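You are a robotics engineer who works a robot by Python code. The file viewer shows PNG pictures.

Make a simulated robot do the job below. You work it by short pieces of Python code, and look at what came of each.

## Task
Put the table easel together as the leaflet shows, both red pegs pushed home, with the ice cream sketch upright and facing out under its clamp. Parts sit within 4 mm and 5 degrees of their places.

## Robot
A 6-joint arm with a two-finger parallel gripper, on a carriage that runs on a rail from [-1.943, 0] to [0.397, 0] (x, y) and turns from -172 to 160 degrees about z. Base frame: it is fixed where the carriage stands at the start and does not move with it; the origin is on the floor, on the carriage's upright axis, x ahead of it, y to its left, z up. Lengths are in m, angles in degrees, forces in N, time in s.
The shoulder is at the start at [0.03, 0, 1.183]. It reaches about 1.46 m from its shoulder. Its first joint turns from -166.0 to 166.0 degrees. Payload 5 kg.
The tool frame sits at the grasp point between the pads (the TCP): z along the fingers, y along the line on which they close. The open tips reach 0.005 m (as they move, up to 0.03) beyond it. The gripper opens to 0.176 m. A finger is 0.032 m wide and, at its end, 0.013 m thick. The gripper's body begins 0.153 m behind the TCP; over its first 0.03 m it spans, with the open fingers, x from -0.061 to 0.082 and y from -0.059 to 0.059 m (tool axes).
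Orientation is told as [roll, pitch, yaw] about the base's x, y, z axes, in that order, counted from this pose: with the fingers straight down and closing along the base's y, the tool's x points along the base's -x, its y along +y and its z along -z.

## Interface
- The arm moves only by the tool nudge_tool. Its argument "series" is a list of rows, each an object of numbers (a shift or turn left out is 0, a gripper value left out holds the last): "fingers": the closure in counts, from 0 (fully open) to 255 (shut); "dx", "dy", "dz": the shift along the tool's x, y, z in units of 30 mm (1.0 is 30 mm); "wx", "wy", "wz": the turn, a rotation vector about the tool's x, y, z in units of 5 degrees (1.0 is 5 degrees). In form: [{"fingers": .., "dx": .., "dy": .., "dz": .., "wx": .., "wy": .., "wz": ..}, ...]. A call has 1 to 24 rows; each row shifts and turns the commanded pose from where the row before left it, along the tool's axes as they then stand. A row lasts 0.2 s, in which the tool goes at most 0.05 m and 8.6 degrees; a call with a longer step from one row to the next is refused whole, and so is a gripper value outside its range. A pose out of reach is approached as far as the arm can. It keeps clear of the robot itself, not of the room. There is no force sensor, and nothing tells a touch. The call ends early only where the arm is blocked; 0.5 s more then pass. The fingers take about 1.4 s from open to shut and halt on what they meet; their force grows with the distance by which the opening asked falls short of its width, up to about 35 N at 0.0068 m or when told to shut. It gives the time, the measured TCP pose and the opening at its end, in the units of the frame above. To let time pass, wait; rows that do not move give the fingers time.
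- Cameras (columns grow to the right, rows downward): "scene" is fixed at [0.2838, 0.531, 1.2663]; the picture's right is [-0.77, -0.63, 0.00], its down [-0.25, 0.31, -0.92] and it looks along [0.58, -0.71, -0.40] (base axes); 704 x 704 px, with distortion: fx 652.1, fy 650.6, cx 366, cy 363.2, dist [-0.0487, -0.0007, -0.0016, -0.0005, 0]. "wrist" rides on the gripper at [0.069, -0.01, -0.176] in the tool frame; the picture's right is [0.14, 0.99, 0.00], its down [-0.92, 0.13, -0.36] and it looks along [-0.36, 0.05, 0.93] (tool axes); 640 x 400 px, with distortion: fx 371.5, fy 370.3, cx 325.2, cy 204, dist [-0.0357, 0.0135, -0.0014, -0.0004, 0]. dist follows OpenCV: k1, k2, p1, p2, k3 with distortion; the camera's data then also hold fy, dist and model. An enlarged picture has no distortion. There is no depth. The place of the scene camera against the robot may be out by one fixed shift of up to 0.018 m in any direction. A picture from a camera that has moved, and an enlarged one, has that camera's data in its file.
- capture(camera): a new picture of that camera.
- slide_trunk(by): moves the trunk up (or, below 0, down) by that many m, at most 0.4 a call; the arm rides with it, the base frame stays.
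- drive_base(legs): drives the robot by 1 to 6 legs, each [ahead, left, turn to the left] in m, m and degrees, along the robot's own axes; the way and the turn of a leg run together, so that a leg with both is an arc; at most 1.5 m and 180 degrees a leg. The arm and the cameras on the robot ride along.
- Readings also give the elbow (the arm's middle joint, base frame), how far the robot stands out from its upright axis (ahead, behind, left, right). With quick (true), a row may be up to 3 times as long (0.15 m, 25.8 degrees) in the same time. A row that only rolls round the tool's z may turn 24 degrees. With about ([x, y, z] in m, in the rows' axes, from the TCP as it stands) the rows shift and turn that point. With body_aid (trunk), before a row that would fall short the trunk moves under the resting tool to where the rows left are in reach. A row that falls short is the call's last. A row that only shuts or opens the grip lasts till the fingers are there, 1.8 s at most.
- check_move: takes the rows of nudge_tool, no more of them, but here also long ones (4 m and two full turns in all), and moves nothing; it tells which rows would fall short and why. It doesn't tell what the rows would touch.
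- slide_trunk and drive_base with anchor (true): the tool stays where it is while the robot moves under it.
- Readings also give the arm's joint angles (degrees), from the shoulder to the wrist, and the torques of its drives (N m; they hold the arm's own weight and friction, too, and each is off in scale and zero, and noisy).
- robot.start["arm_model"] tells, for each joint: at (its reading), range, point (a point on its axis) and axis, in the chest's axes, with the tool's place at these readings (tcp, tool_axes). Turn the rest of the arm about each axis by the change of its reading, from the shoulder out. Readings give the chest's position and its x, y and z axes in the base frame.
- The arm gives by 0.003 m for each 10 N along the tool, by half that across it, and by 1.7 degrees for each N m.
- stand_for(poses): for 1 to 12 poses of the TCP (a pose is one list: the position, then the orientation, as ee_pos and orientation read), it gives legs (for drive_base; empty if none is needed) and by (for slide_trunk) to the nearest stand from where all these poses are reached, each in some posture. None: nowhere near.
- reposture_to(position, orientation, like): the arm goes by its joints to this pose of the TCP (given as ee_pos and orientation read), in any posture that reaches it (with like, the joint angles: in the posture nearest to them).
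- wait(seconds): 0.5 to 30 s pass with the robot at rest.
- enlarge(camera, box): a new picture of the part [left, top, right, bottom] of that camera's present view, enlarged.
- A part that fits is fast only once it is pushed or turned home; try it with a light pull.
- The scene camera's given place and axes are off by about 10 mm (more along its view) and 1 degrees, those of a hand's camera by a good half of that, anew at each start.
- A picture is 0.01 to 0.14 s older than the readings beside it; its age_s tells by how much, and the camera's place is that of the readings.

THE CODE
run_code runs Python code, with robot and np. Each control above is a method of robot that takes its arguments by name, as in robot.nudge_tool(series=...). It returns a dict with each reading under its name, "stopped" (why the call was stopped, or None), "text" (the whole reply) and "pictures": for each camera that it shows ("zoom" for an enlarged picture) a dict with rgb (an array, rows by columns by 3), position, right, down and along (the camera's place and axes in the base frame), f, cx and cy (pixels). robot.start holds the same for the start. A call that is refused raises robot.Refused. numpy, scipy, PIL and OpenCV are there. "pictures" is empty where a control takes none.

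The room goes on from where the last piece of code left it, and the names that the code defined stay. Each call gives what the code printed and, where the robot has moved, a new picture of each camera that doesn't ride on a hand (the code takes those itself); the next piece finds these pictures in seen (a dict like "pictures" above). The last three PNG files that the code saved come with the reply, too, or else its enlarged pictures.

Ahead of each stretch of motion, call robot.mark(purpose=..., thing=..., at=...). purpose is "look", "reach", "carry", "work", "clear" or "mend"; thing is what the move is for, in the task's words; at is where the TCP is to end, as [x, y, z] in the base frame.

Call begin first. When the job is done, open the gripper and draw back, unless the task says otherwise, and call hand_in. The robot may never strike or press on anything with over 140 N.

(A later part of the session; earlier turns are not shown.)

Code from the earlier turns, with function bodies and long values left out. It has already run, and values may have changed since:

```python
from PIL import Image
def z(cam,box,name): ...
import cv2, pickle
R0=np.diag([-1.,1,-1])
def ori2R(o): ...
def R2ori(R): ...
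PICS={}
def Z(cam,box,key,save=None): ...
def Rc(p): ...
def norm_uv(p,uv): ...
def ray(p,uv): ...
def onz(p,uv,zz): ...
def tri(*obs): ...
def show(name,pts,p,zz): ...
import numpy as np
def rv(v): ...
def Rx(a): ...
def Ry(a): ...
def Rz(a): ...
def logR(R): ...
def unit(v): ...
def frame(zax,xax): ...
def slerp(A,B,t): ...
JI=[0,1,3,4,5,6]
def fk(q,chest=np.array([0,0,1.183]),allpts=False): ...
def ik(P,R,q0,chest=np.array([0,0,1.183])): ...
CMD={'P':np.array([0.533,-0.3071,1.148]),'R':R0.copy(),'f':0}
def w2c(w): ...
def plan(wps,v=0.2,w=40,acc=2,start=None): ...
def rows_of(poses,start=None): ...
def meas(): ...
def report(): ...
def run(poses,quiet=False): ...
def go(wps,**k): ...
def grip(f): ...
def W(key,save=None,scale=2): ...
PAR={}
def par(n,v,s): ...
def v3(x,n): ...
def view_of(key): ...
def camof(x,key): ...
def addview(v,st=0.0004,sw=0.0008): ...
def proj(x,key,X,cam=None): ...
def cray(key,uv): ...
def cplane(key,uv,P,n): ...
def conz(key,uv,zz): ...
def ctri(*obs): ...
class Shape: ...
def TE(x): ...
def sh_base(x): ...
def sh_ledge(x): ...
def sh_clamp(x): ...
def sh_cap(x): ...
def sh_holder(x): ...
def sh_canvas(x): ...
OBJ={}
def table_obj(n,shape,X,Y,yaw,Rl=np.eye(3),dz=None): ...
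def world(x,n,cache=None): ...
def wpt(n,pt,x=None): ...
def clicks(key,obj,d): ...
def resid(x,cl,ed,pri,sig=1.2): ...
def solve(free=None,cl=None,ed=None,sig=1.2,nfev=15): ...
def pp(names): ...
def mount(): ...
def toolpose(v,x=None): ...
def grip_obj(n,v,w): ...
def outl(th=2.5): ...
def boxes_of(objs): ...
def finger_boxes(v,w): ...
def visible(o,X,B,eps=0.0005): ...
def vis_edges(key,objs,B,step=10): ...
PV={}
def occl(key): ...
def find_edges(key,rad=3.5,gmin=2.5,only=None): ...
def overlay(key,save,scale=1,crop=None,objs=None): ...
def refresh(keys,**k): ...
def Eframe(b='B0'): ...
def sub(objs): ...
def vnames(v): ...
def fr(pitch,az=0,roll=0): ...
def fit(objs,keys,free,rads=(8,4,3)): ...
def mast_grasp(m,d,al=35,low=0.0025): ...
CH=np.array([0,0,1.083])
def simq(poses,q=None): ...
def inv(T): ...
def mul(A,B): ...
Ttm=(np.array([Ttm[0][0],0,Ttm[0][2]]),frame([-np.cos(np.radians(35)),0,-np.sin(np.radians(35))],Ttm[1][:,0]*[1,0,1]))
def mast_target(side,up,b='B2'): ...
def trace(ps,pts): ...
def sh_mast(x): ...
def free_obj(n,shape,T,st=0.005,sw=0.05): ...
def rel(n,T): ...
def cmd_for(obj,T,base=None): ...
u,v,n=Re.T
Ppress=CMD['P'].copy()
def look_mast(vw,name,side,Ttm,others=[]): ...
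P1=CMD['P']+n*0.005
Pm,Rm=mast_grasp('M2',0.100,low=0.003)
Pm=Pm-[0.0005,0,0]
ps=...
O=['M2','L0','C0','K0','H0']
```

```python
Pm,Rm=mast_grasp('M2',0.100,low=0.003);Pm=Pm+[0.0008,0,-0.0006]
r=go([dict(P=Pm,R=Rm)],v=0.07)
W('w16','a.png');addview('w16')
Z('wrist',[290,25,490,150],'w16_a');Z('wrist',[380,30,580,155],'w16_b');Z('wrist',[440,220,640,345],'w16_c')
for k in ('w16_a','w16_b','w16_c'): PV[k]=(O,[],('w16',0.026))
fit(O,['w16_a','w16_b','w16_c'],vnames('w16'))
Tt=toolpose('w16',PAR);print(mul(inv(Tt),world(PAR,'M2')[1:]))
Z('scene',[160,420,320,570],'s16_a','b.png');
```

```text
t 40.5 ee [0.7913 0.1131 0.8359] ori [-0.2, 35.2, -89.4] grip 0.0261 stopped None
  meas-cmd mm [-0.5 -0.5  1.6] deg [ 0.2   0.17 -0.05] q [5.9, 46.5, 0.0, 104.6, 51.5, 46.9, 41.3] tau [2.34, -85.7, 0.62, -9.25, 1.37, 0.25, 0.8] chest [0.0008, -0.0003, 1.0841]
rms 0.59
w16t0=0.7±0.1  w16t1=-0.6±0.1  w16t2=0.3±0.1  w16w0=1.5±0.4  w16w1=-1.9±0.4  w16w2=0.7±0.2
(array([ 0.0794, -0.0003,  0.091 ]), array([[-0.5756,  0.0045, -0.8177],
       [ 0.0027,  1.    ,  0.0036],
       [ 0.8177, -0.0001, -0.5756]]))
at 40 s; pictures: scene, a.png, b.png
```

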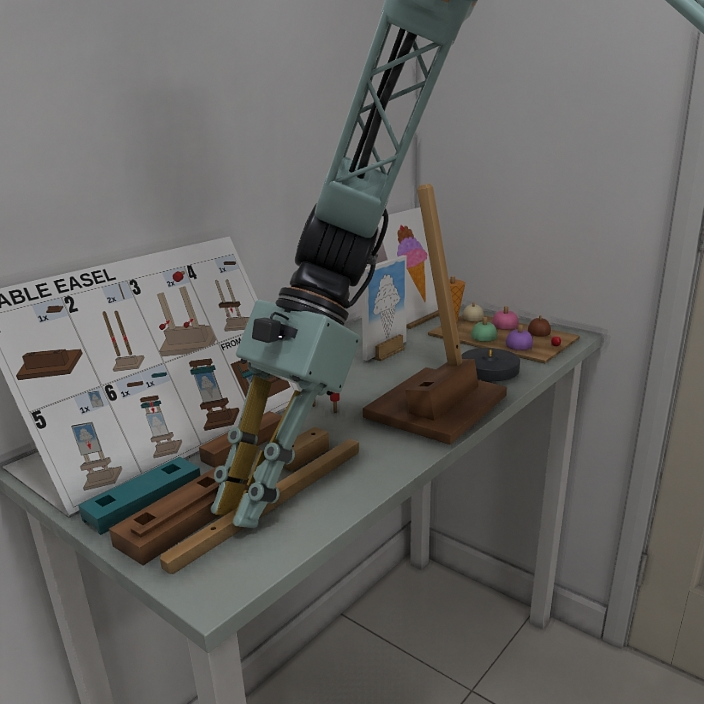

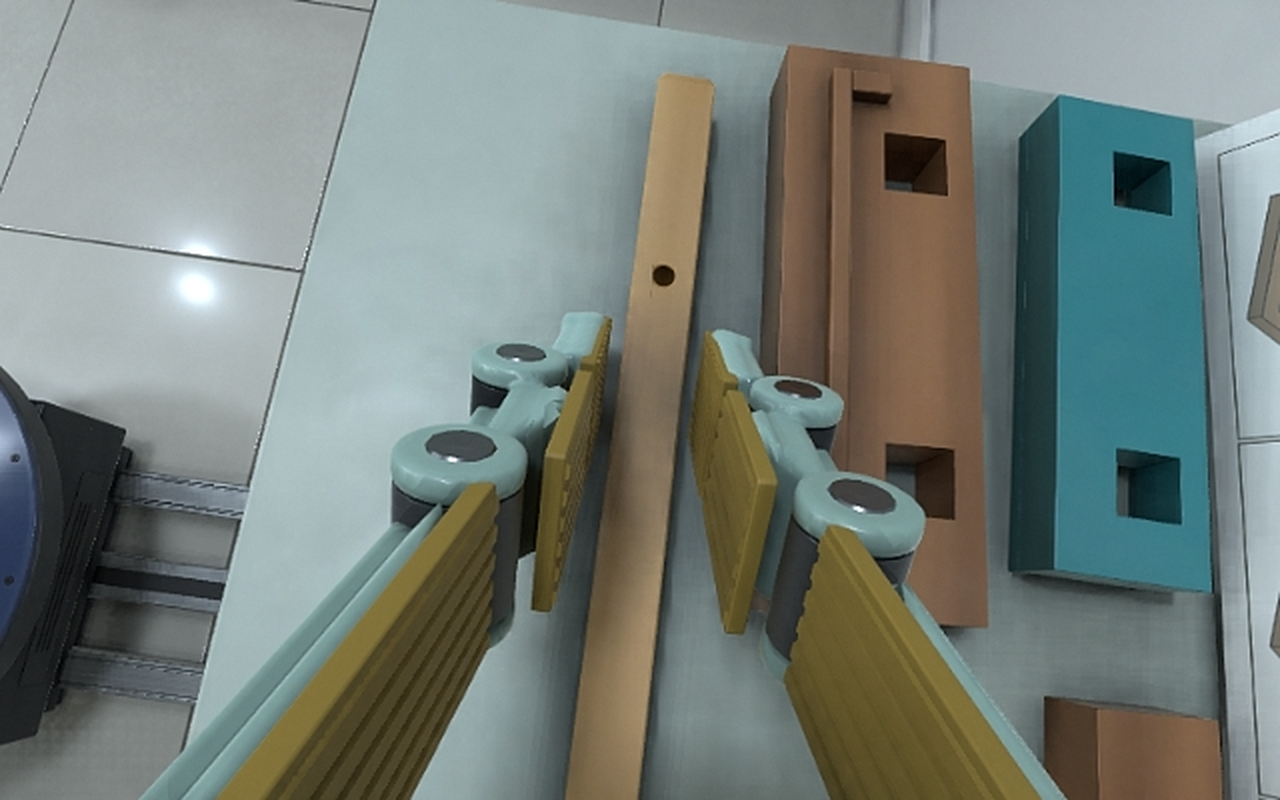

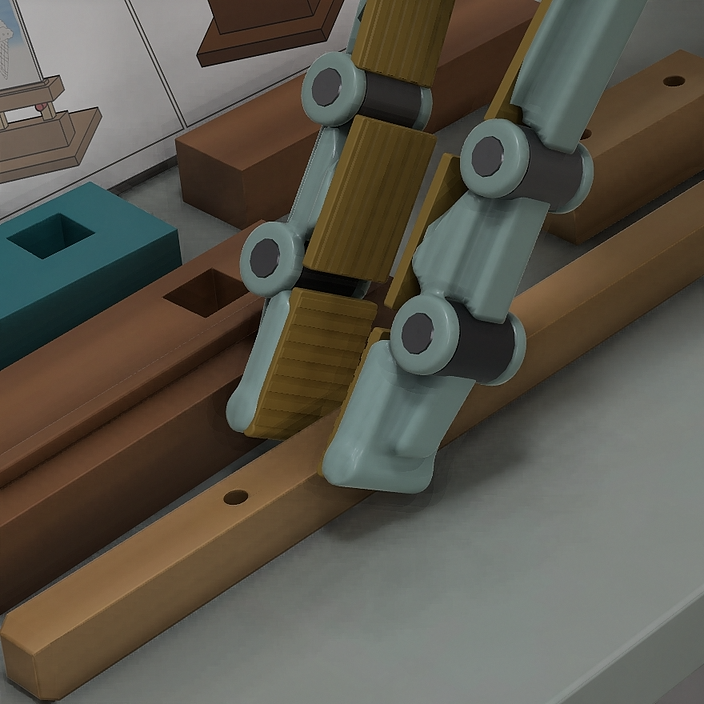

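```python
r=grip(255)
T_=mul(inv(Tt),world(PAR,'M2')[1:])
Ttm=(T_[0]*[1,0,1],frame(T_[1][:,2]*[1,0,1],T_[1][:,0]*[1,0,1]))
Th=mul(mast_target(1,0.015,'B3'),inv(Ttm))
foot=Ttm[0];top=Ttm[0]+Ttm[1][:,2]*0.336
def segpts(a,b,n=30): return a+(b-a)*np.linspace(0,1,n)[:,None]
def standing(side,b='B3'):
    P,R=mast_target(side,0,b);return segpts(P,P+R[:,2]*0.296,60)
def boxdist(X,c,R,h): return np.linalg.norm(np.maximum(np.abs((X-c)@R)-h,0),axis=1).min()
def hand_boxes(P,R,w):
    B=[]
    ext=0.030 if w<0.1 else 0.005+(0.176-w)/0.076*0.022
    for g in (-1,1):
        B.append((P+R@np.array([0,g*(w/2+0.007),ext-0.018]),R,np.array([0.016,0.007,0.018])))
        B.append((P+R@np.array([0,g*(w/2+0.015),ext-0.07]),R,np.array([0.018,0.015,0.037])))
        for t in (0.25,0.5,0.75): B.append((P+R@np.array([0,g*((w/2+0.019)*(1-t)+0.04*t),(ext-0.095)*(1-t)-0.155*t]),R,np.array([0.017,0.02,0.015])))
    B.append((P+R@np.array([0,0,-0.2]),R,np.array([0.046,0.06,0.047])))
    B.append((P+R@np.array([-0.05,0,-0.18]),R,np.array([0.012,0.02,0.027])))
    B.append((P+R@np.array([0.07,-0.01,-0.2]),R,np.array([0.03,0.022,0.035])))
    B.append((P+R@np.array([0,0,-0.32]),R,np.array([0.055,0.055,0.075])))
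    return B
def clear_hand(ps,X,rad=0.013):
    d=[min(boxdist(X,*b) for b in hand_boxes(P,R,0.176*(1-f/255)))-rad for P,R,f in ps];i=int(np.argmin(d));print('hand clearance',round(d[i],3),'at row',i);return d
Rmid=slerp(CMD['R'],Th[1],0.55);Rmid=Rx(10)@Rmid
ps=plan([dict(P=CMD['P']+[0,0,0.09],v=0.15,r=0.06),dict(P=[0.775,-0.08,1.0],R=Rmid,r=0.08),dict(P=Th[0]+[0.0,0.02,0.045],R=Th[1],r=0.04),dict(P=Th[0],v=0.1)],v=0.2,w=38);Q=simq(ps);print(np.round(Q[::2,JI]));trace(ps,[foot,top])
X=standing(-1);clear_hand(ps,X)
print(min(np.linalg.norm(segpts(P+R@foot,P+R@top)[:,None]-X,axis=2).min() for P,R,f in ps))
```

```text
t 41.2 ee [0.7914 0.1132 0.8357] ori [-0.1, 35.1, -89.4] grip 0.0179 stopped None
  meas-cmd mm [-0.4 -0.4  1.4] deg [ 0.1   0.08 -0.1 ] q [5.9, 46.5, 0.0, 104.6, 51.6, 46.9, 41.3] tau [2.95, -88.63, -2.04, -10.42, 0.89, 0.07, 0.9] chest [0.0009, -0.0003, 1.0841]
22 rows; end q [  27.   26.    0.  128.  122.   24. -148.] min [   6.   22.    0.  104.   38.   16. -148.] max [ 27.  46.   0. 128. 122.  50.  46.] max step [ 2.  3.  0.  2. 17.  3. 25.]
[[   6.   46.  105.   51.   47.   42.]
 [   6.   42.  104.   48.   49.   46.]
 [   7.   38.  105.   43.   48.   40.]
 [   9.   34.  107.   39.   44.   28.]
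 [  12.   31.  110.   38.   39.   13.]
 [  14.   28.  113.   39.   34.   -2.]
 [  16.   26.  116.   43.   27.  -21.]
 [  18.   24.  120.   54.   20.  -47.]
 [  21.   22.  124.   82.   16.  -88.]
 [  25.   23.  128.  114.   21. -136.]
 [  27.   26.  128.  121.   24. -147.]]
0 [0.792 0.114 0.844] [0.79  0.231 0.815] [ 0.795 -0.105  0.816]
3 [0.79  0.098 0.921] [0.784 0.214 0.888] [ 0.807 -0.121  0.9  ]
6 [0.784 0.026 0.959] [0.76  0.132 0.905] [ 0.855 -0.182  0.981]
9 [ 0.778 -0.045  0.986] [0.745 0.044 0.91 ] [ 0.886 -0.222  1.06 ]
12 [ 0.773 -0.108  1.007] [ 0.742 -0.045  0.909] [ 0.895 -0.237  1.139]
15 [ 0.769 -0.164  1.024] [ 0.75  -0.132  0.91 ] [ 0.879 -0.232  1.203]
18 [ 0.765 -0.223  1.031] [ 0.767 -0.22   0.91 ] [ 0.842 -0.224  1.237]
21 [ 0.765 -0.243  0.997] [ 0.769 -0.243  0.876] [ 0.838 -0.239  1.205]
hand clearance 0.056 at row 21
0.09617318349079704
at 41 s; pictures: scene
```

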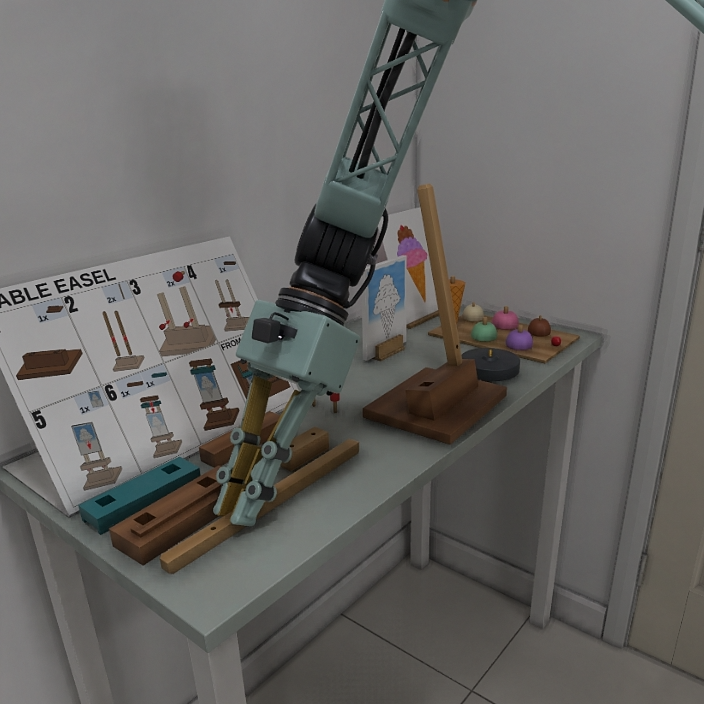

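```python
Tend=mul(mast_target(1,-0.045,'B3'),inv(Ttm));print(ik(*Tend,Q[-1],CH))
robot.mark(purpose='carry',thing='second mast',at=Tend[0].tolist())
r=run(ps)
free_obj('MA',sh_mast,mast_target(-1,-0.04,'B3'))
look_mast('w17','Mf',1,Ttm,others=['MA'])
W('w17_full','c.png')
```

```text
(array([  27.5287,   31.0646,    0.    ,  131.2439,  133.3552,   28.9788, -161.0665]), np.float64(1.9762917085648585e-07))
t 46.4 ee [ 0.7676 -0.2449  0.9966] ori [-0.1, -42.9, 3.7] grip 0.0179 stopped None
  meas-cmd mm [ 2.7 -1.5  0. ] deg [-0.07  0.01 -0.  ] q [26.9, 26.4, 0.0, 128.1, 121.8, 24.0, -147.5] tau [1.98, -64.19, -2.51, -10.61, 0.6, 0.56, 0.99] chest [0.001, -0.0003, 1.0841]
rms 0.64
w17t0=-1.3±0.2  w17t1=-0.4±0.2  w17t2=0.1±0.1  w17w0=0.9±0.6  w17w1=-0.5±0.7  w17w2=-0.0±0.6  Mft0=-1.9±0.1  Mft1=-0.1±0.1  Mft2=-0.2±0.0  Mfw0=0.8±0.9  Mfw1=2.3±0.8  Mfw2=-0.1±2.4  B3x=775.6±0.0  B3y=-290.9±0.1  B3a=63.8±0.6
Mf offset mm (u,v,n) [-0.51 -0.15 15.05] deg [0.09 0.06 0.01]
in hand [0.0795 0.0003 0.0905]
at 46 s; pictures: scene, a.png, b.png, c.png
```

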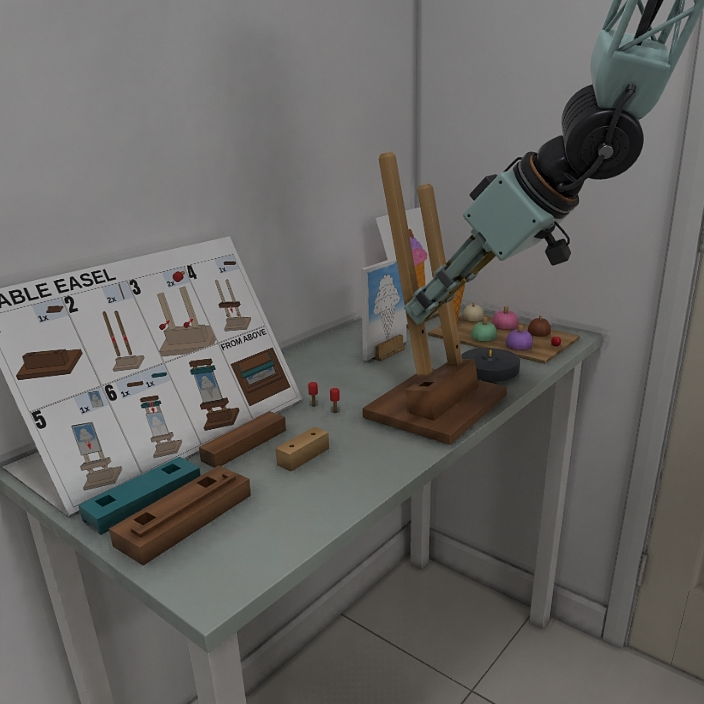

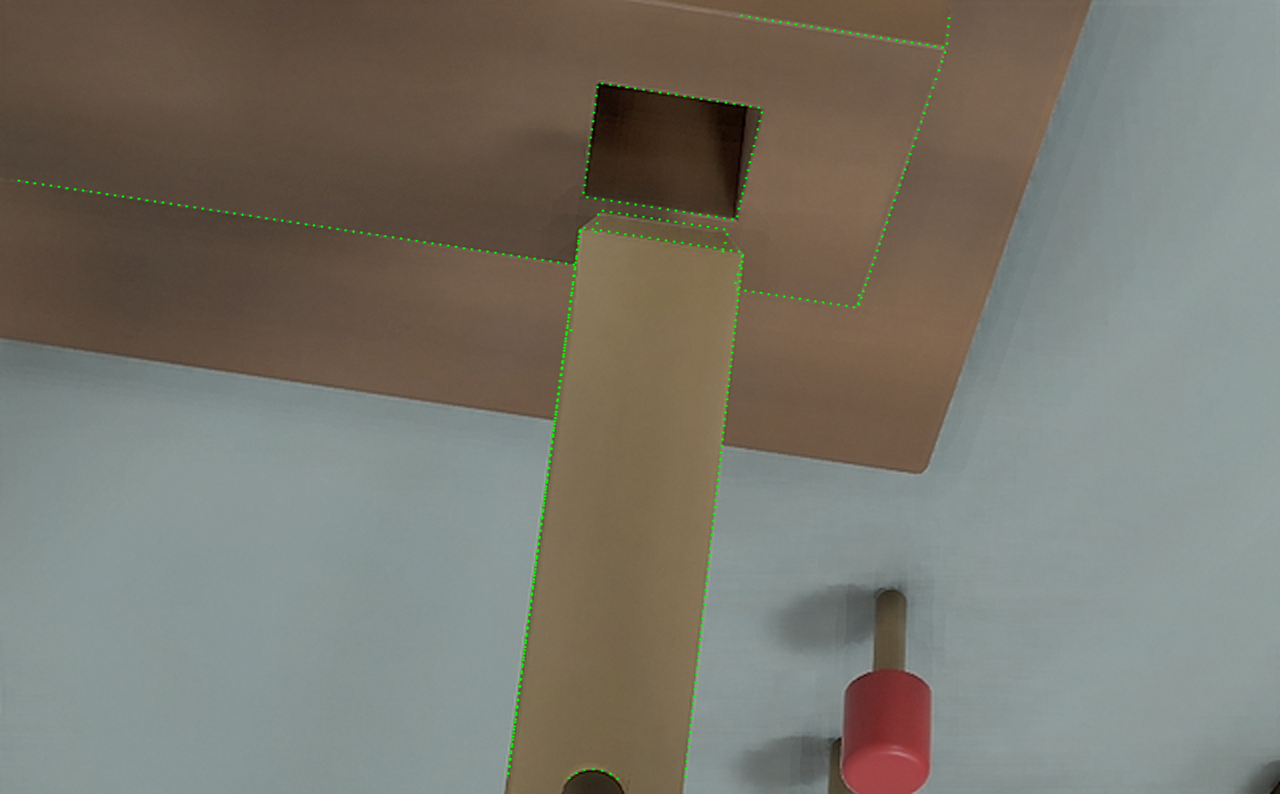

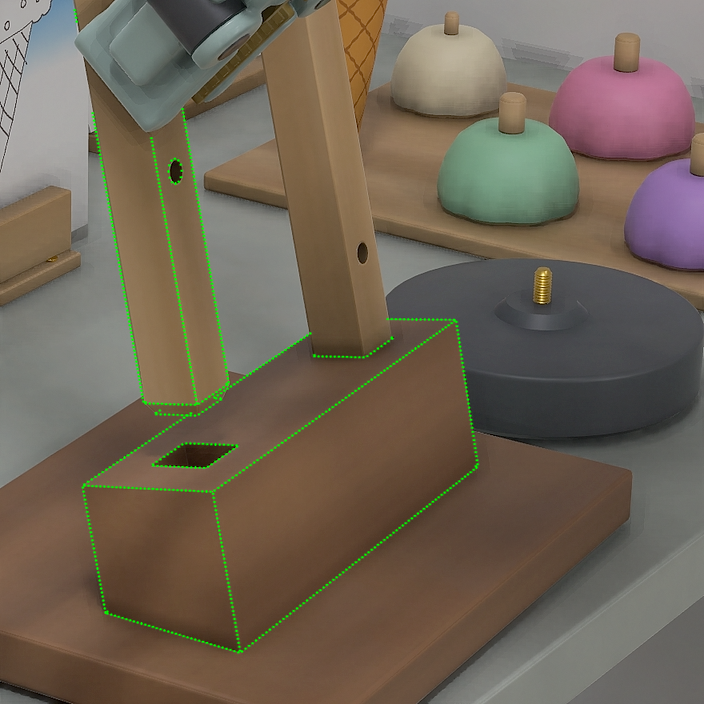

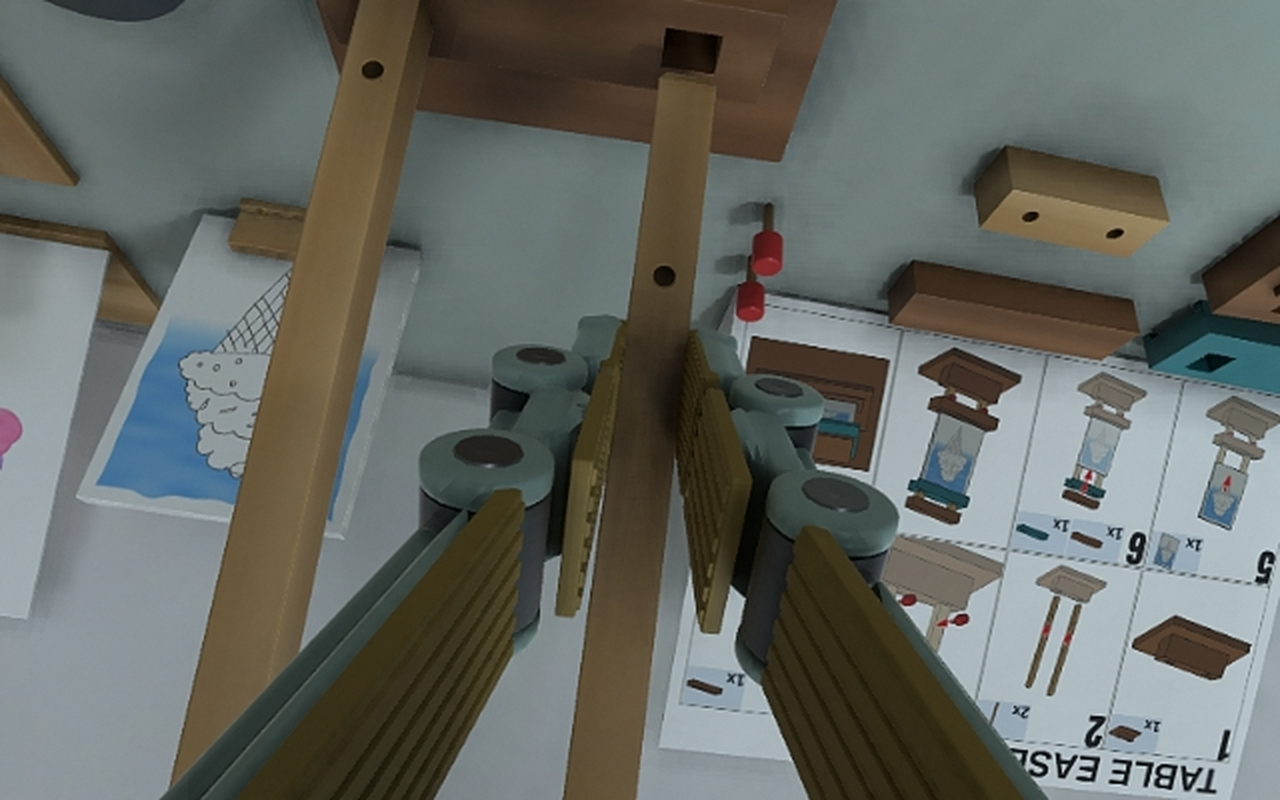

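```python
Z('wrist',[30,95,230,275],'w17_c');Z('wrist',[340,90,470,171],'w17_d')
Pe,Re=Eframe('B3');u,v,n=Re.T
A=cmd_for('Mf',mast_target(1,0.006,'B3'));B=cmd_for('Mf',mast_target(1,-0.034,'B3'));C=cmd_for('Mf',mast_target(1,-0.0445,'B3'))
r=go([dict(P=A[0],R=A[1],r=0.003,v=0.04),dict(P=B[0],v=0.04,r=0.003),dict(P=C[0],v=0.02)],acc=1)
look_mast('w18','Mg',1,Ttm,others=['MA'])
```

```text
t 48.7 ee [ 0.7541 -0.245   0.9429] ori [-0.1, -43.4, 3.9] grip 0.0179 stopped None
  meas-cmd mm [ 1.2 -1.2  4.7] deg [ 0.04 -0.42  0.19] q [27.6, 30.8, 0.0, 131.2, 133.4, 29.2, -161.2] tau [3.77, -56.85, 0.52, -3.81, 0.14, -1.07, 1.19] chest [0.0007, -0.0002, 1.0842]
rms 0.68
w18t0=-1.6±0.1  w18t1=-1.0±0.2  w18t2=-1.3±0.1  w18w0=1.2±0.6  w18w1=0.1±0.7  w18w2=0.4±0.5  Mgt0=-1.5±0.1  Mgt1=-1.3±0.1  Mgt2=-1.7±0.0  Mgw0=-6.6±1.4  Mgw1=-2.5±1.0  Mgw2=5.0±2.5  B3x=775.2±0.0  B3y=-290.6±0.1  B3a=65.6±0.6
Mg offset mm (u,v,n) [  0.33  -0.3  -40.06] deg [-0.34 -0.63  0.2 ]
in hand [ 0.0792 -0.0004  0.091 ]
at 49 s; pictures: scene, a.png, b.png
```

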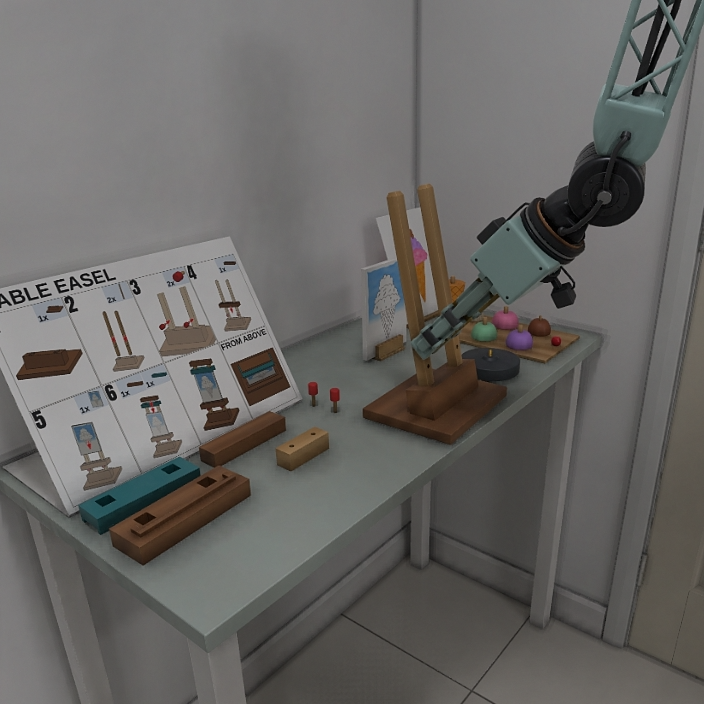

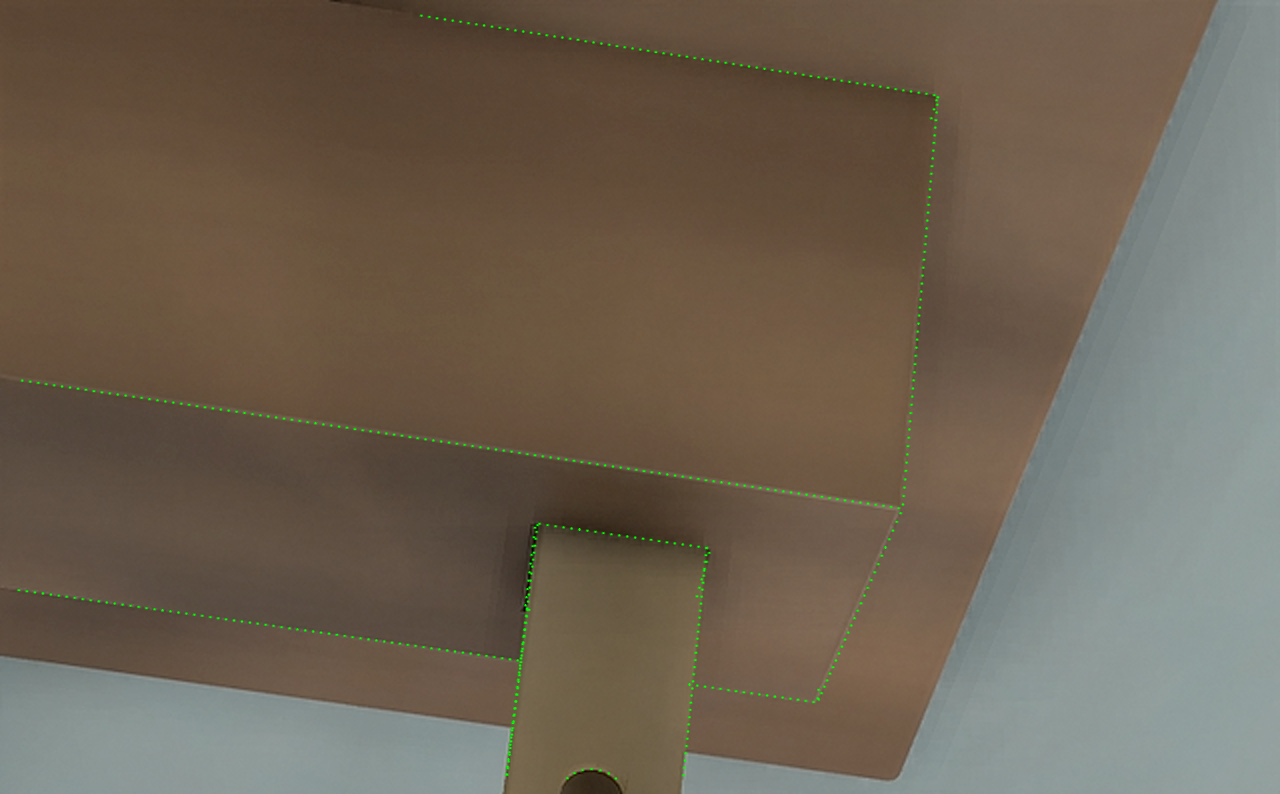

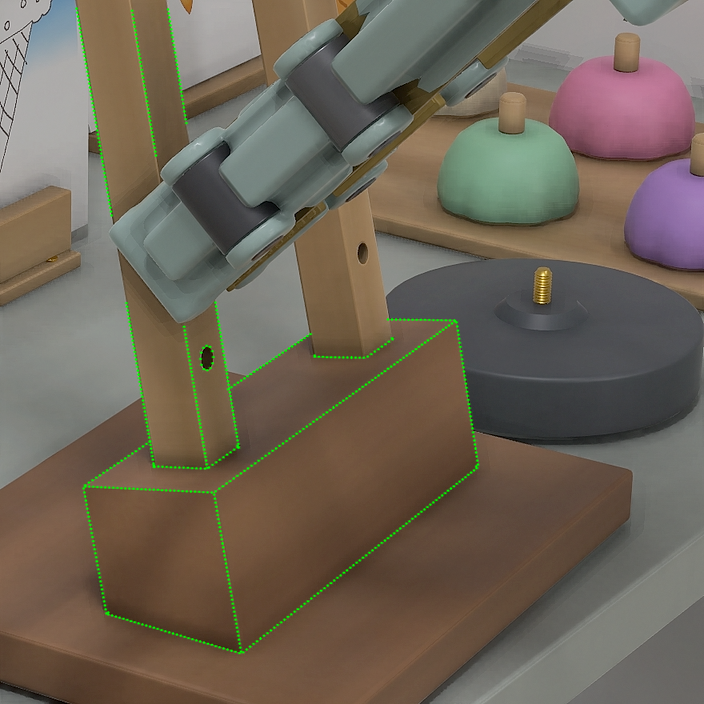

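```python
Z('scene',[270,345,388,463],'s18_p')
Z('wrist',[330,100,440,168],'w18_p')
Image.fromarray(PICS['s18_p']['rgb'][150:450,180:480]).resize((1200,1200),Image.BICUBIC).save('a.png')
Image.fromarray(PICS['w17_d']['rgb']).resize((1280,794),Image.BICUBIC).save('b.png')
Image.fromarray(PICS['w10_d']['rgb']).resize((1280,794),Image.BICUBIC).save('c.png')
```

```text
at 49 s; pictures: a.png, b.png, c.png
```

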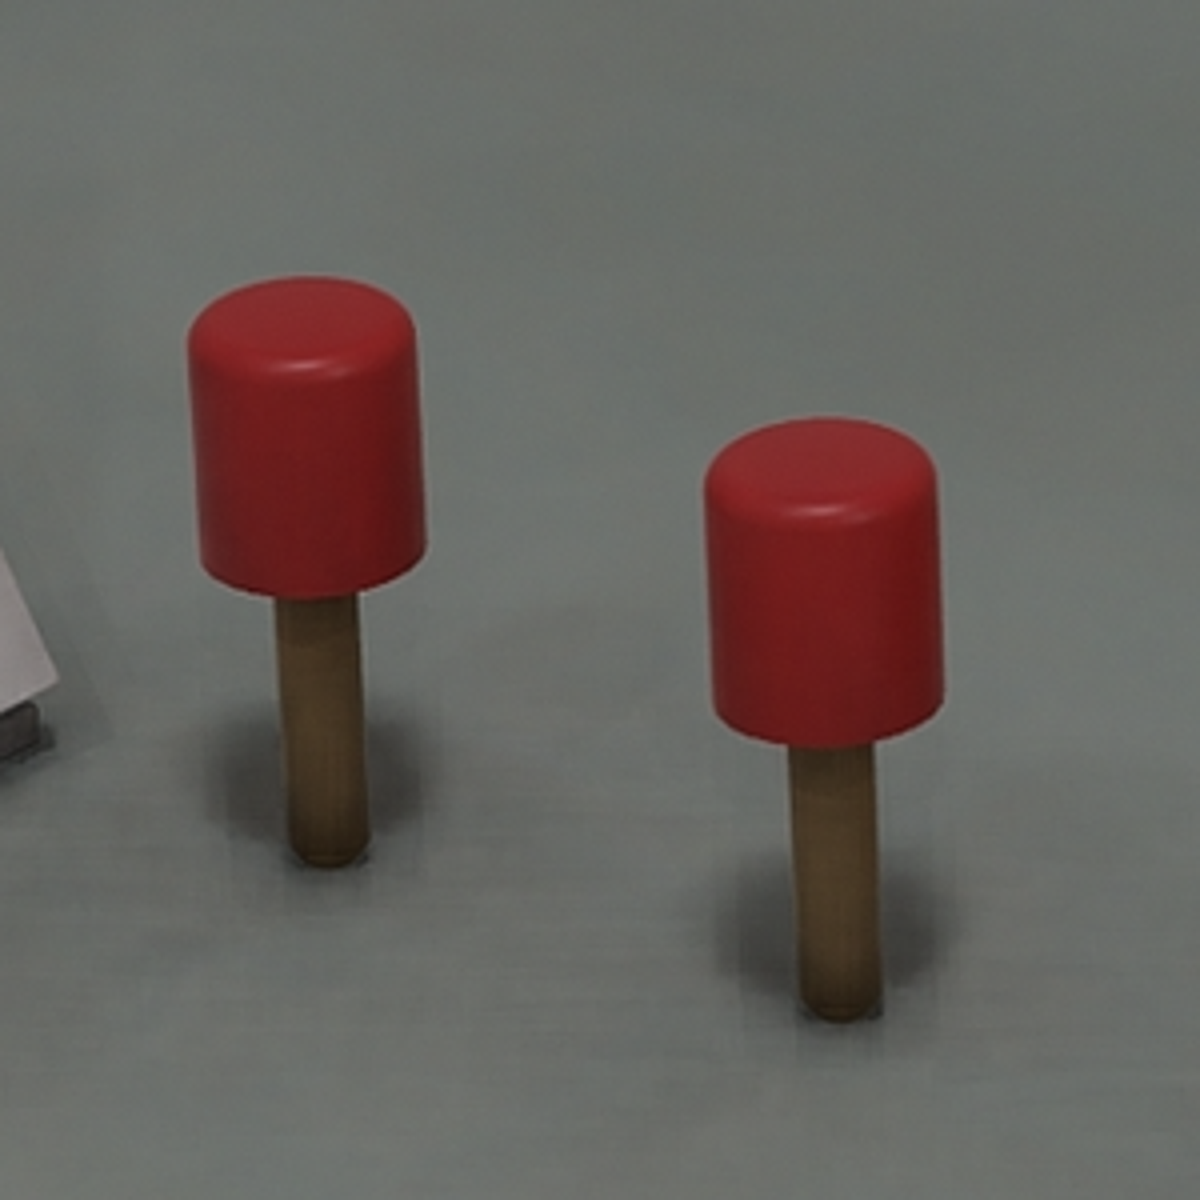

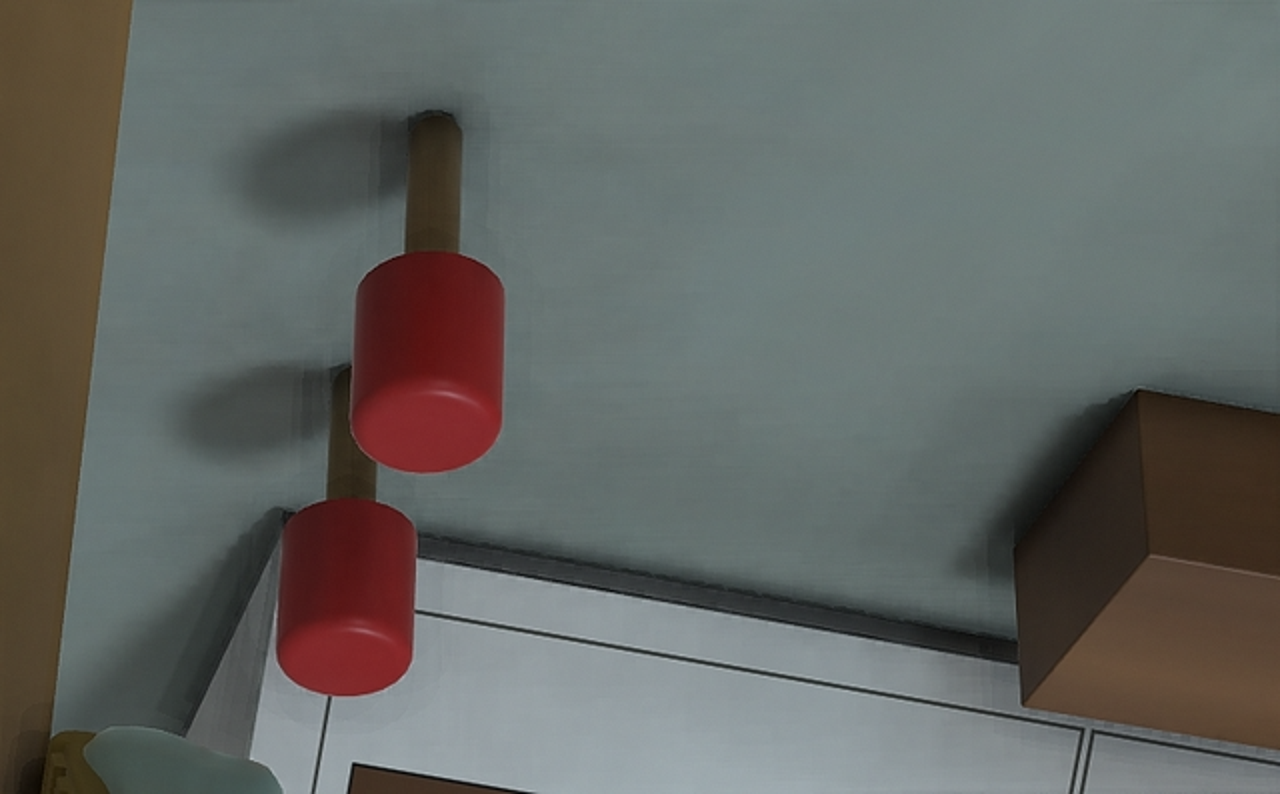

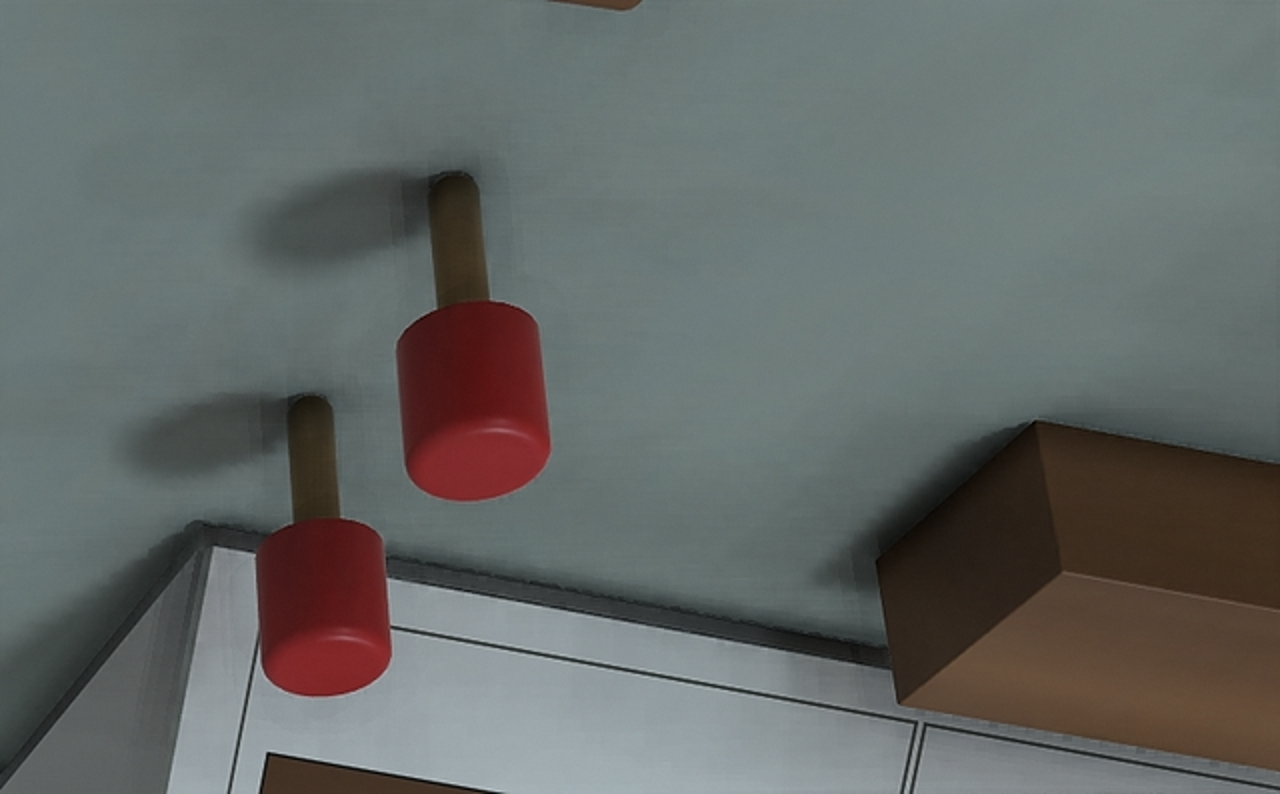

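```python
for k,v_ in dict(qr=0.008,ql=0.018,sr=0.003,sl=0.0225).items(): par(k,v_,0.003)
NA=36;ANG=np.c_[np.cos(2*np.pi*np.arange(NA)/NA),np.sin(2*np.pi*np.arange(NA)/NA)]
def rings(x): return [(x['qr'],0),(x['qr'],x['ql']-0.002),(x['qr']-0.0006,x['ql']-0.0006),(x['qr']-0.002,x['ql']),(x['sr'],0),(x['sr'],-x['sl']+0.0012),(x['sr']-0.001,-x['sl'])]
class LazyP:
    def __init__(s,x): s.r=rings(x)
    def __getitem__(s,k): r,z_=s.r[k[0]];return np.array([r*ANG[k[1],0],r*ANG[k[1],1],z_])
def sh_peg(x):
    s=Shape();s.p=LazyP(x);return s
PEGV={}
def peg_edges(key,n):
    s,P,R=world(PAR,n);o,_=camof(PAR,key);B=occl(key);H,Wd=PICS[key]['rgb'].shape[:2];hulls=[]
    for rs in ((0,1,2,3),(4,5,6)):
        ks=[(i,j) for i in rs for j in range(NA)];X=np.array([P+R@s.p[k] for k in ks]);uv=proj(PAR,key,X)
        h=cv2.convexHull((uv*16).astype(np.float32),returnPoints=False).ravel();hulls.append(uv[h].astype(np.float32))
        for a,b in zip(h,np.roll(h,-1)):
            L=np.linalg.norm(uv[b]-uv[a])
            if L<1.5: continue
            m=max(int(L/6),1);t=(np.arange(m)+0.5)/m;Xs=X[a]+(X[b]-X[a])*t[:,None];q=proj(PAR,key,Xs)
            ok=visible(o,Xs,B)&(q[:,0]>7)&(q[:,1]>7)&(q[:,0]<Wd-8)&(q[:,1]<H-8)
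            if rs[0]==4: ok&=np.array([cv2.pointPolygonTest(hulls[0],(float(c[0]),float(c[1])),True)<-3 for c in q])
            if ok.any(): yield n,ks[a],ks[b],q[ok],(uv[b]-uv[a])/L,max(L,6)
_vis_edges=vis_edges
def vis_edges(key,objs,B,step=10):
    for n in objs:
        if OBJ[n][0] is sh_peg: yield from peg_edges(key,n)
        else: yield from _vis_edges(key,[n],B,step)
table_obj('P1',sh_peg,0.8985,-0.1765,0,dz='sl');table_obj('P2',sh_peg,0.9432,-0.1725,0,dz='sl')
PV['s18_p']=(['P1','P2'],[],None);PV['w10_d']=(['P1','P2'],[],None);PV['w17_d']=(['P1'],[],None);PV['w0_p']=(['P1'],[],None);PICS['w0_p']=PICS['w0_pegs']
fit(['P1','P2'],['s18_p','w10_d','w17_d','w0_p'],['P1x','P1y','P2x','P2y','qr','ql','sr','sl'],rads=(8,4,3))
overlay('s18_p','a.png',2);overlay('w10_d','b.png',2)
print('leaflet corner',ctri(('s18_p',(180+58/4,150+682/4)),('w10_d',(212/2,547/2))))
print('leaflet top r',ctri(('s0',(232,237)),('w17',(660/2,746/2))),'top l',cplane('w17',(1240/2,799/2),[1.07,0,1.03],np.array([0.9,0,-0.4])))
```

```text
rms 0.83
P1x=898.0±0.0  P1y=-176.8±0.0  P2x=942.5±0.0  P2y=-172.7±0.0  qr=7.9±0.0  ql=18.1±0.0  sr=2.9±0.0  sl=23.8±0.0
leaflet corner (array([ 0.9695, -0.1736,  0.8034]), [0.2, 0.2])
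leaflet top r (array([ 1.1137, -0.1735,  1.0633]), [0.4, 0.4]) top l [1.0839 0.2214 1.0614]
at 49 s; pictures: a.png, b.png
```

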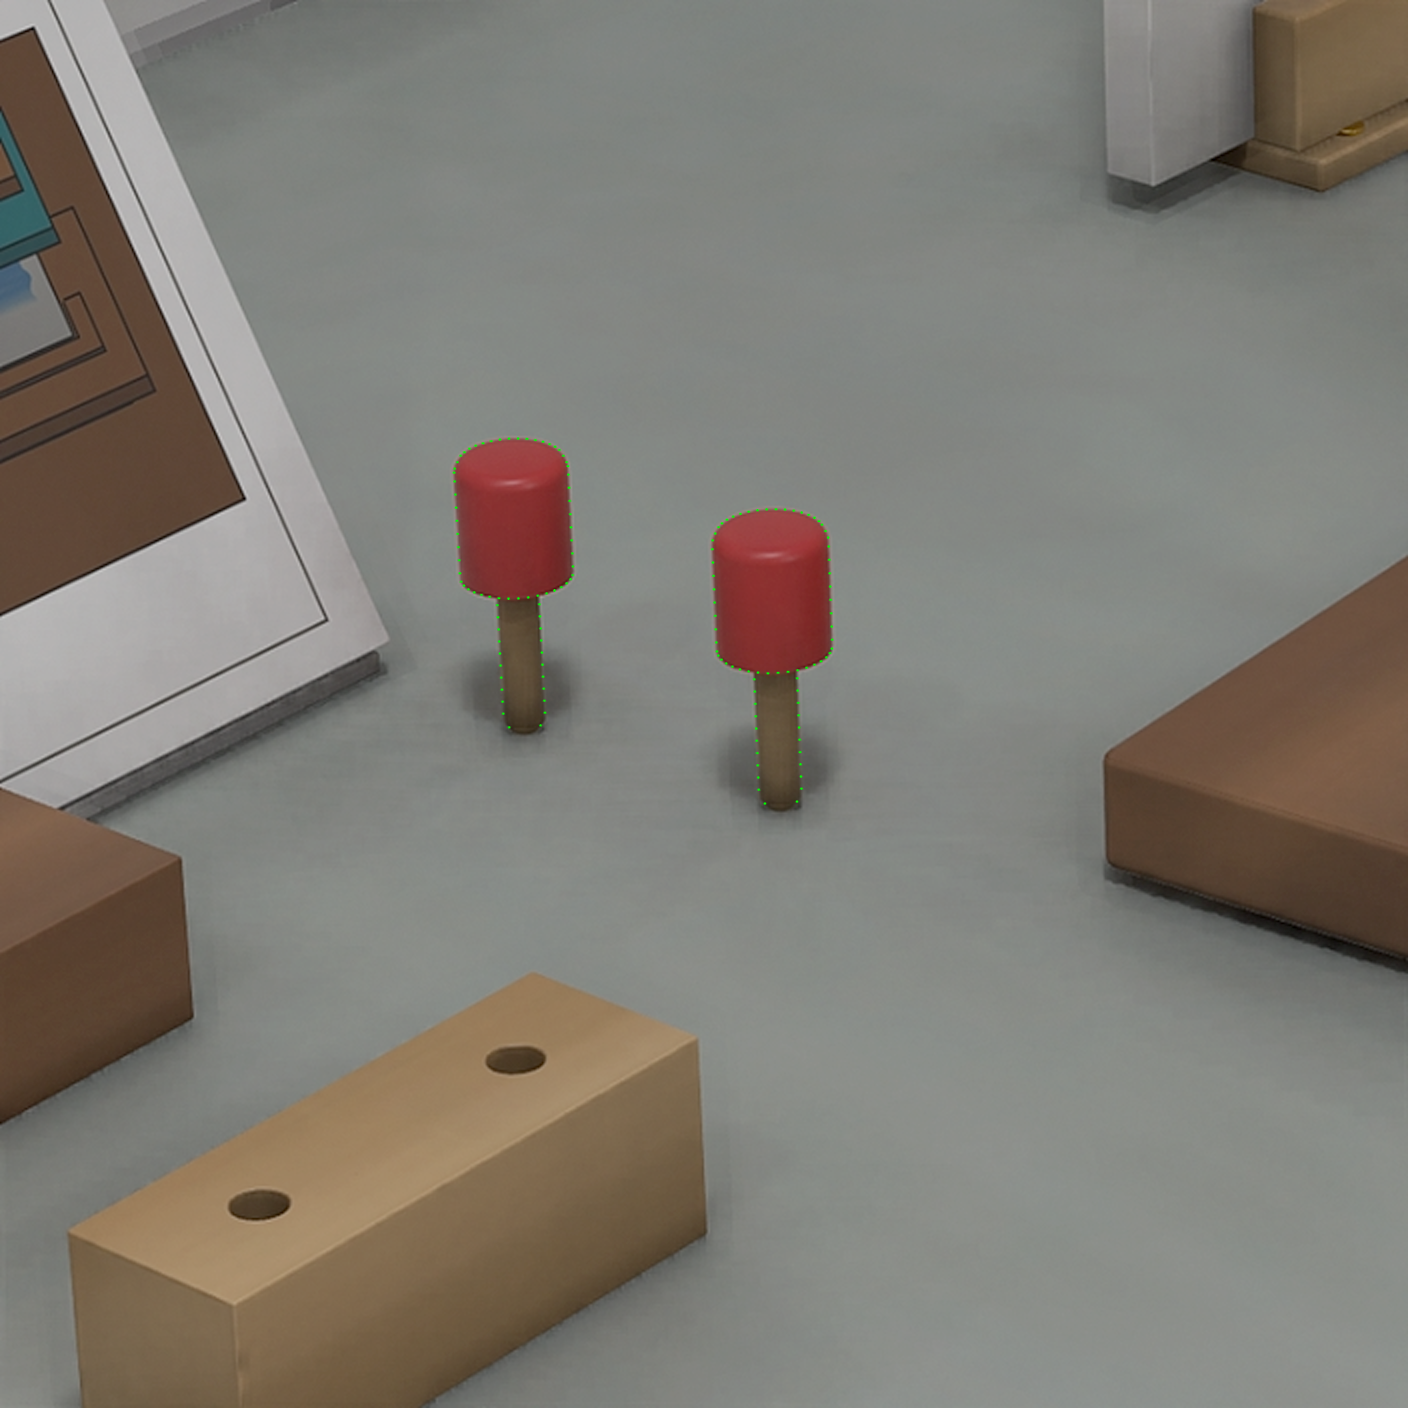

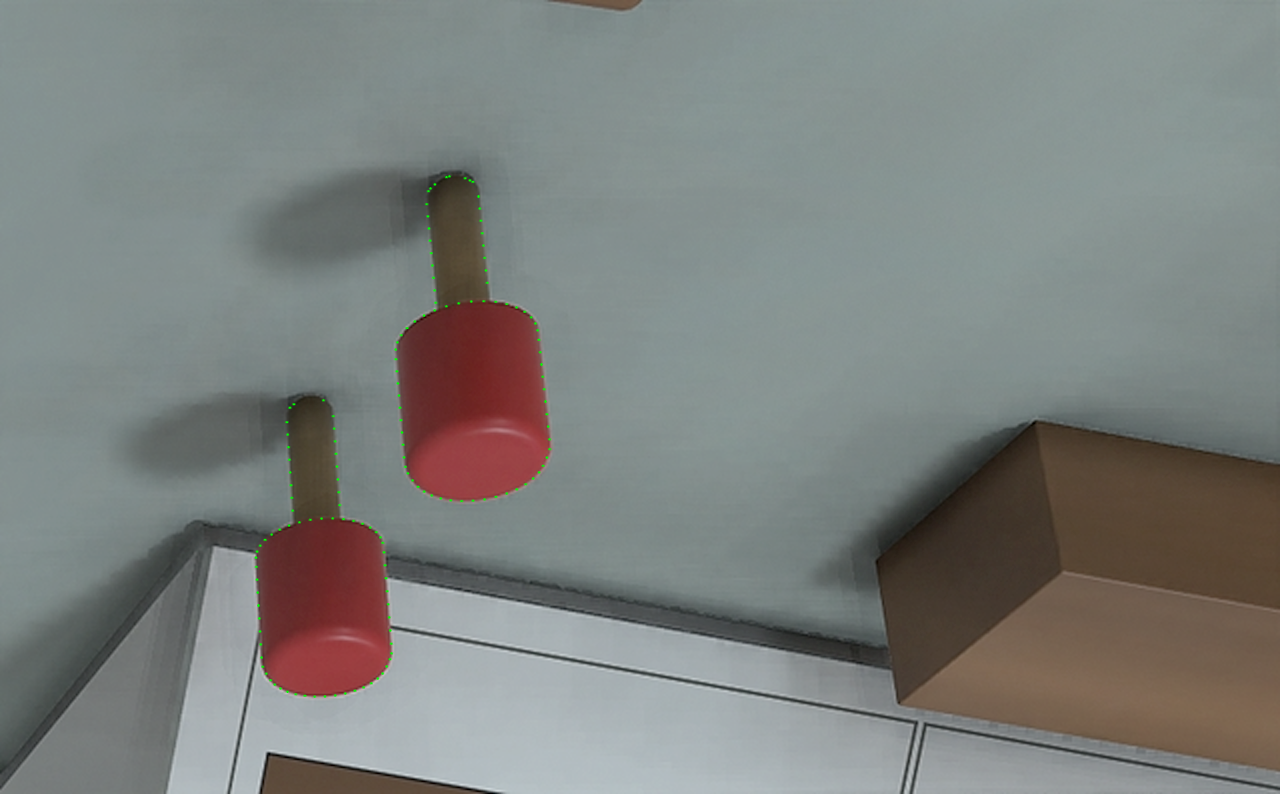

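```python
Pe,Re=Eframe('B3');u,v,n=Re.T
HN=PAR['mh']-0.040
def hole(side,b='B3'):
    Pe,Re=Eframe(b);return Pe+Re@np.array([-PAR['mw'],side*PAR['hs'],HN])
GAP=0.005
Ri=frame(u,v)
for chz in (1.083,1.13,1.183):
  for side in (-1,1):
    for back in (0,0.032,0.05):
        P=hole(side)-u*(0.030+GAP+back)
        q,e=ik(P,Ri,[40,60,0,138,141,90,-100],np.array([0,0,chz]));print(chz,side,back,np.round(P,3),np.round(q[JI]))
X=np.r_[standing(-1),standing(1)]
def leaflet_pts():
    a=np.array([0.9695,-0.1736,0.8034]);b=np.array([1.1137,-0.1735,1.0633]);return np.concatenate([segpts(a,b,60)+[0,y,0] for y in np.arange(0,0.42,0.01)])
LF=leaflet_pts()
for pg in ('P1','P2'):
  for yaw in (-90,-60,-30,0):
    Rp=Rz(yaw)@R0;Pp=world(PAR,pg)[1]+[0,0,GAP+0.03]
    ps=[(Pp+[0,0,h],Rp,w2c(0.026)) for h in (0,0.03,0.06)]
    print(pg,yaw,end=' masts ');clear_hand(ps,X);print('      leaflet ',end='');clear_hand(ps,LF,0)
```

```text
1.083 -1 0 [ 0.735 -0.341  0.9  ] [ 44.  53. 135. 133.  83. -96.]
1.083 -1 0.032 [ 0.703 -0.344  0.907] [ 46.  52. 138. 131.  84. -98.]
1.083 -1 0.05 [ 0.686 -0.345  0.91 ] [ 48.  52. 139. 130.  85. -99.]
1.083 1 0 [ 0.728 -0.246  0.9  ] [  36.   54.  143.  142.   91. -100.]
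1.083 1 0.032 [ 0.697 -0.248  0.907] [  38.   53.  146.  139.   93. -103.]
1.083 1 0.05 [ 0.68  -0.249  0.91 ] [  40.   53.  148.  138.   93. -104.]
1.13 -1 0 [ 0.735 -0.341  0.9  ] [ 44.  58. 134. 134.  86. -98.]
1.13 -1 0.032 [ 0.703 -0.344  0.907] [  46.   57.  136.  131.   87. -100.]
1.13 -1 0.05 [ 0.686 -0.345  0.91 ] [  48.   57.  138.  130.   87. -102.]
1.13 1 0 [ 0.728 -0.246  0.9  ] [  36.   59.  141.  142.   94. -103.]
1.13 1 0.032 [ 0.697 -0.248  0.907] [  38.   59.  144.  139.   96. -105.]
1.13 1 0.05 [ 0.68  -0.249  0.91 ] [  40.   59.  146.  137.   96. -107.]
1.183 -1 0 [ 0.735 -0.341  0.9  ] [  44.   63.  131.  134.   88. -101.]
1.183 -1 0.032 [ 0.703 -0.344  0.907] [  46.   63.  134.  131.   89. -103.]
1.183 -1 0.05 [ 0.686 -0.345  0.91 ] [  48.   63.  135.  130.   90. -104.]
1.183 1 0 [ 0.728 -0.246  0.9  ] [  36.   65.  139.  141.   97. -105.]
1.183 1 0.032 [ 0.697 -0.248  0.907] [  38.   65.  142.  139.   98. -108.]
1.183 1 0.05 [ 0.68  -0.249  0.91 ] [  40.   65.  143.  137.   99. -110.]
P1 -90 masts hand clearance 0.005 at row 0
      leaflet hand clearance 0.05 at row 0
P1 -60 masts hand clearance 0.02 at row 2
      leaflet hand clearance 0.047 at row 0
P1 -30 masts hand clearance 0.017 at row 2
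      leaflet hand clearance 0.05 at row 0
P1 0 masts hand clearance 0.005 at row 0
      leaflet hand clearance 0.06 at row 0
P2 -90 masts hand clearance 0.047 at row 2
      leaflet hand clearance 0.011 at row 0
P2 -60 masts hand clearance 0.061 at row 2
      leaflet hand clearance 0.008 at row 0
P2 -30 masts hand clearance 0.047 at row 2
      leaflet hand clearance 0.012 at row 0
P2 0 masts hand clearance 0.025 at row 2
      leaflet hand clearance 0.021 at row 0
at 49 s; pictures: none, as the robot has not moved
```

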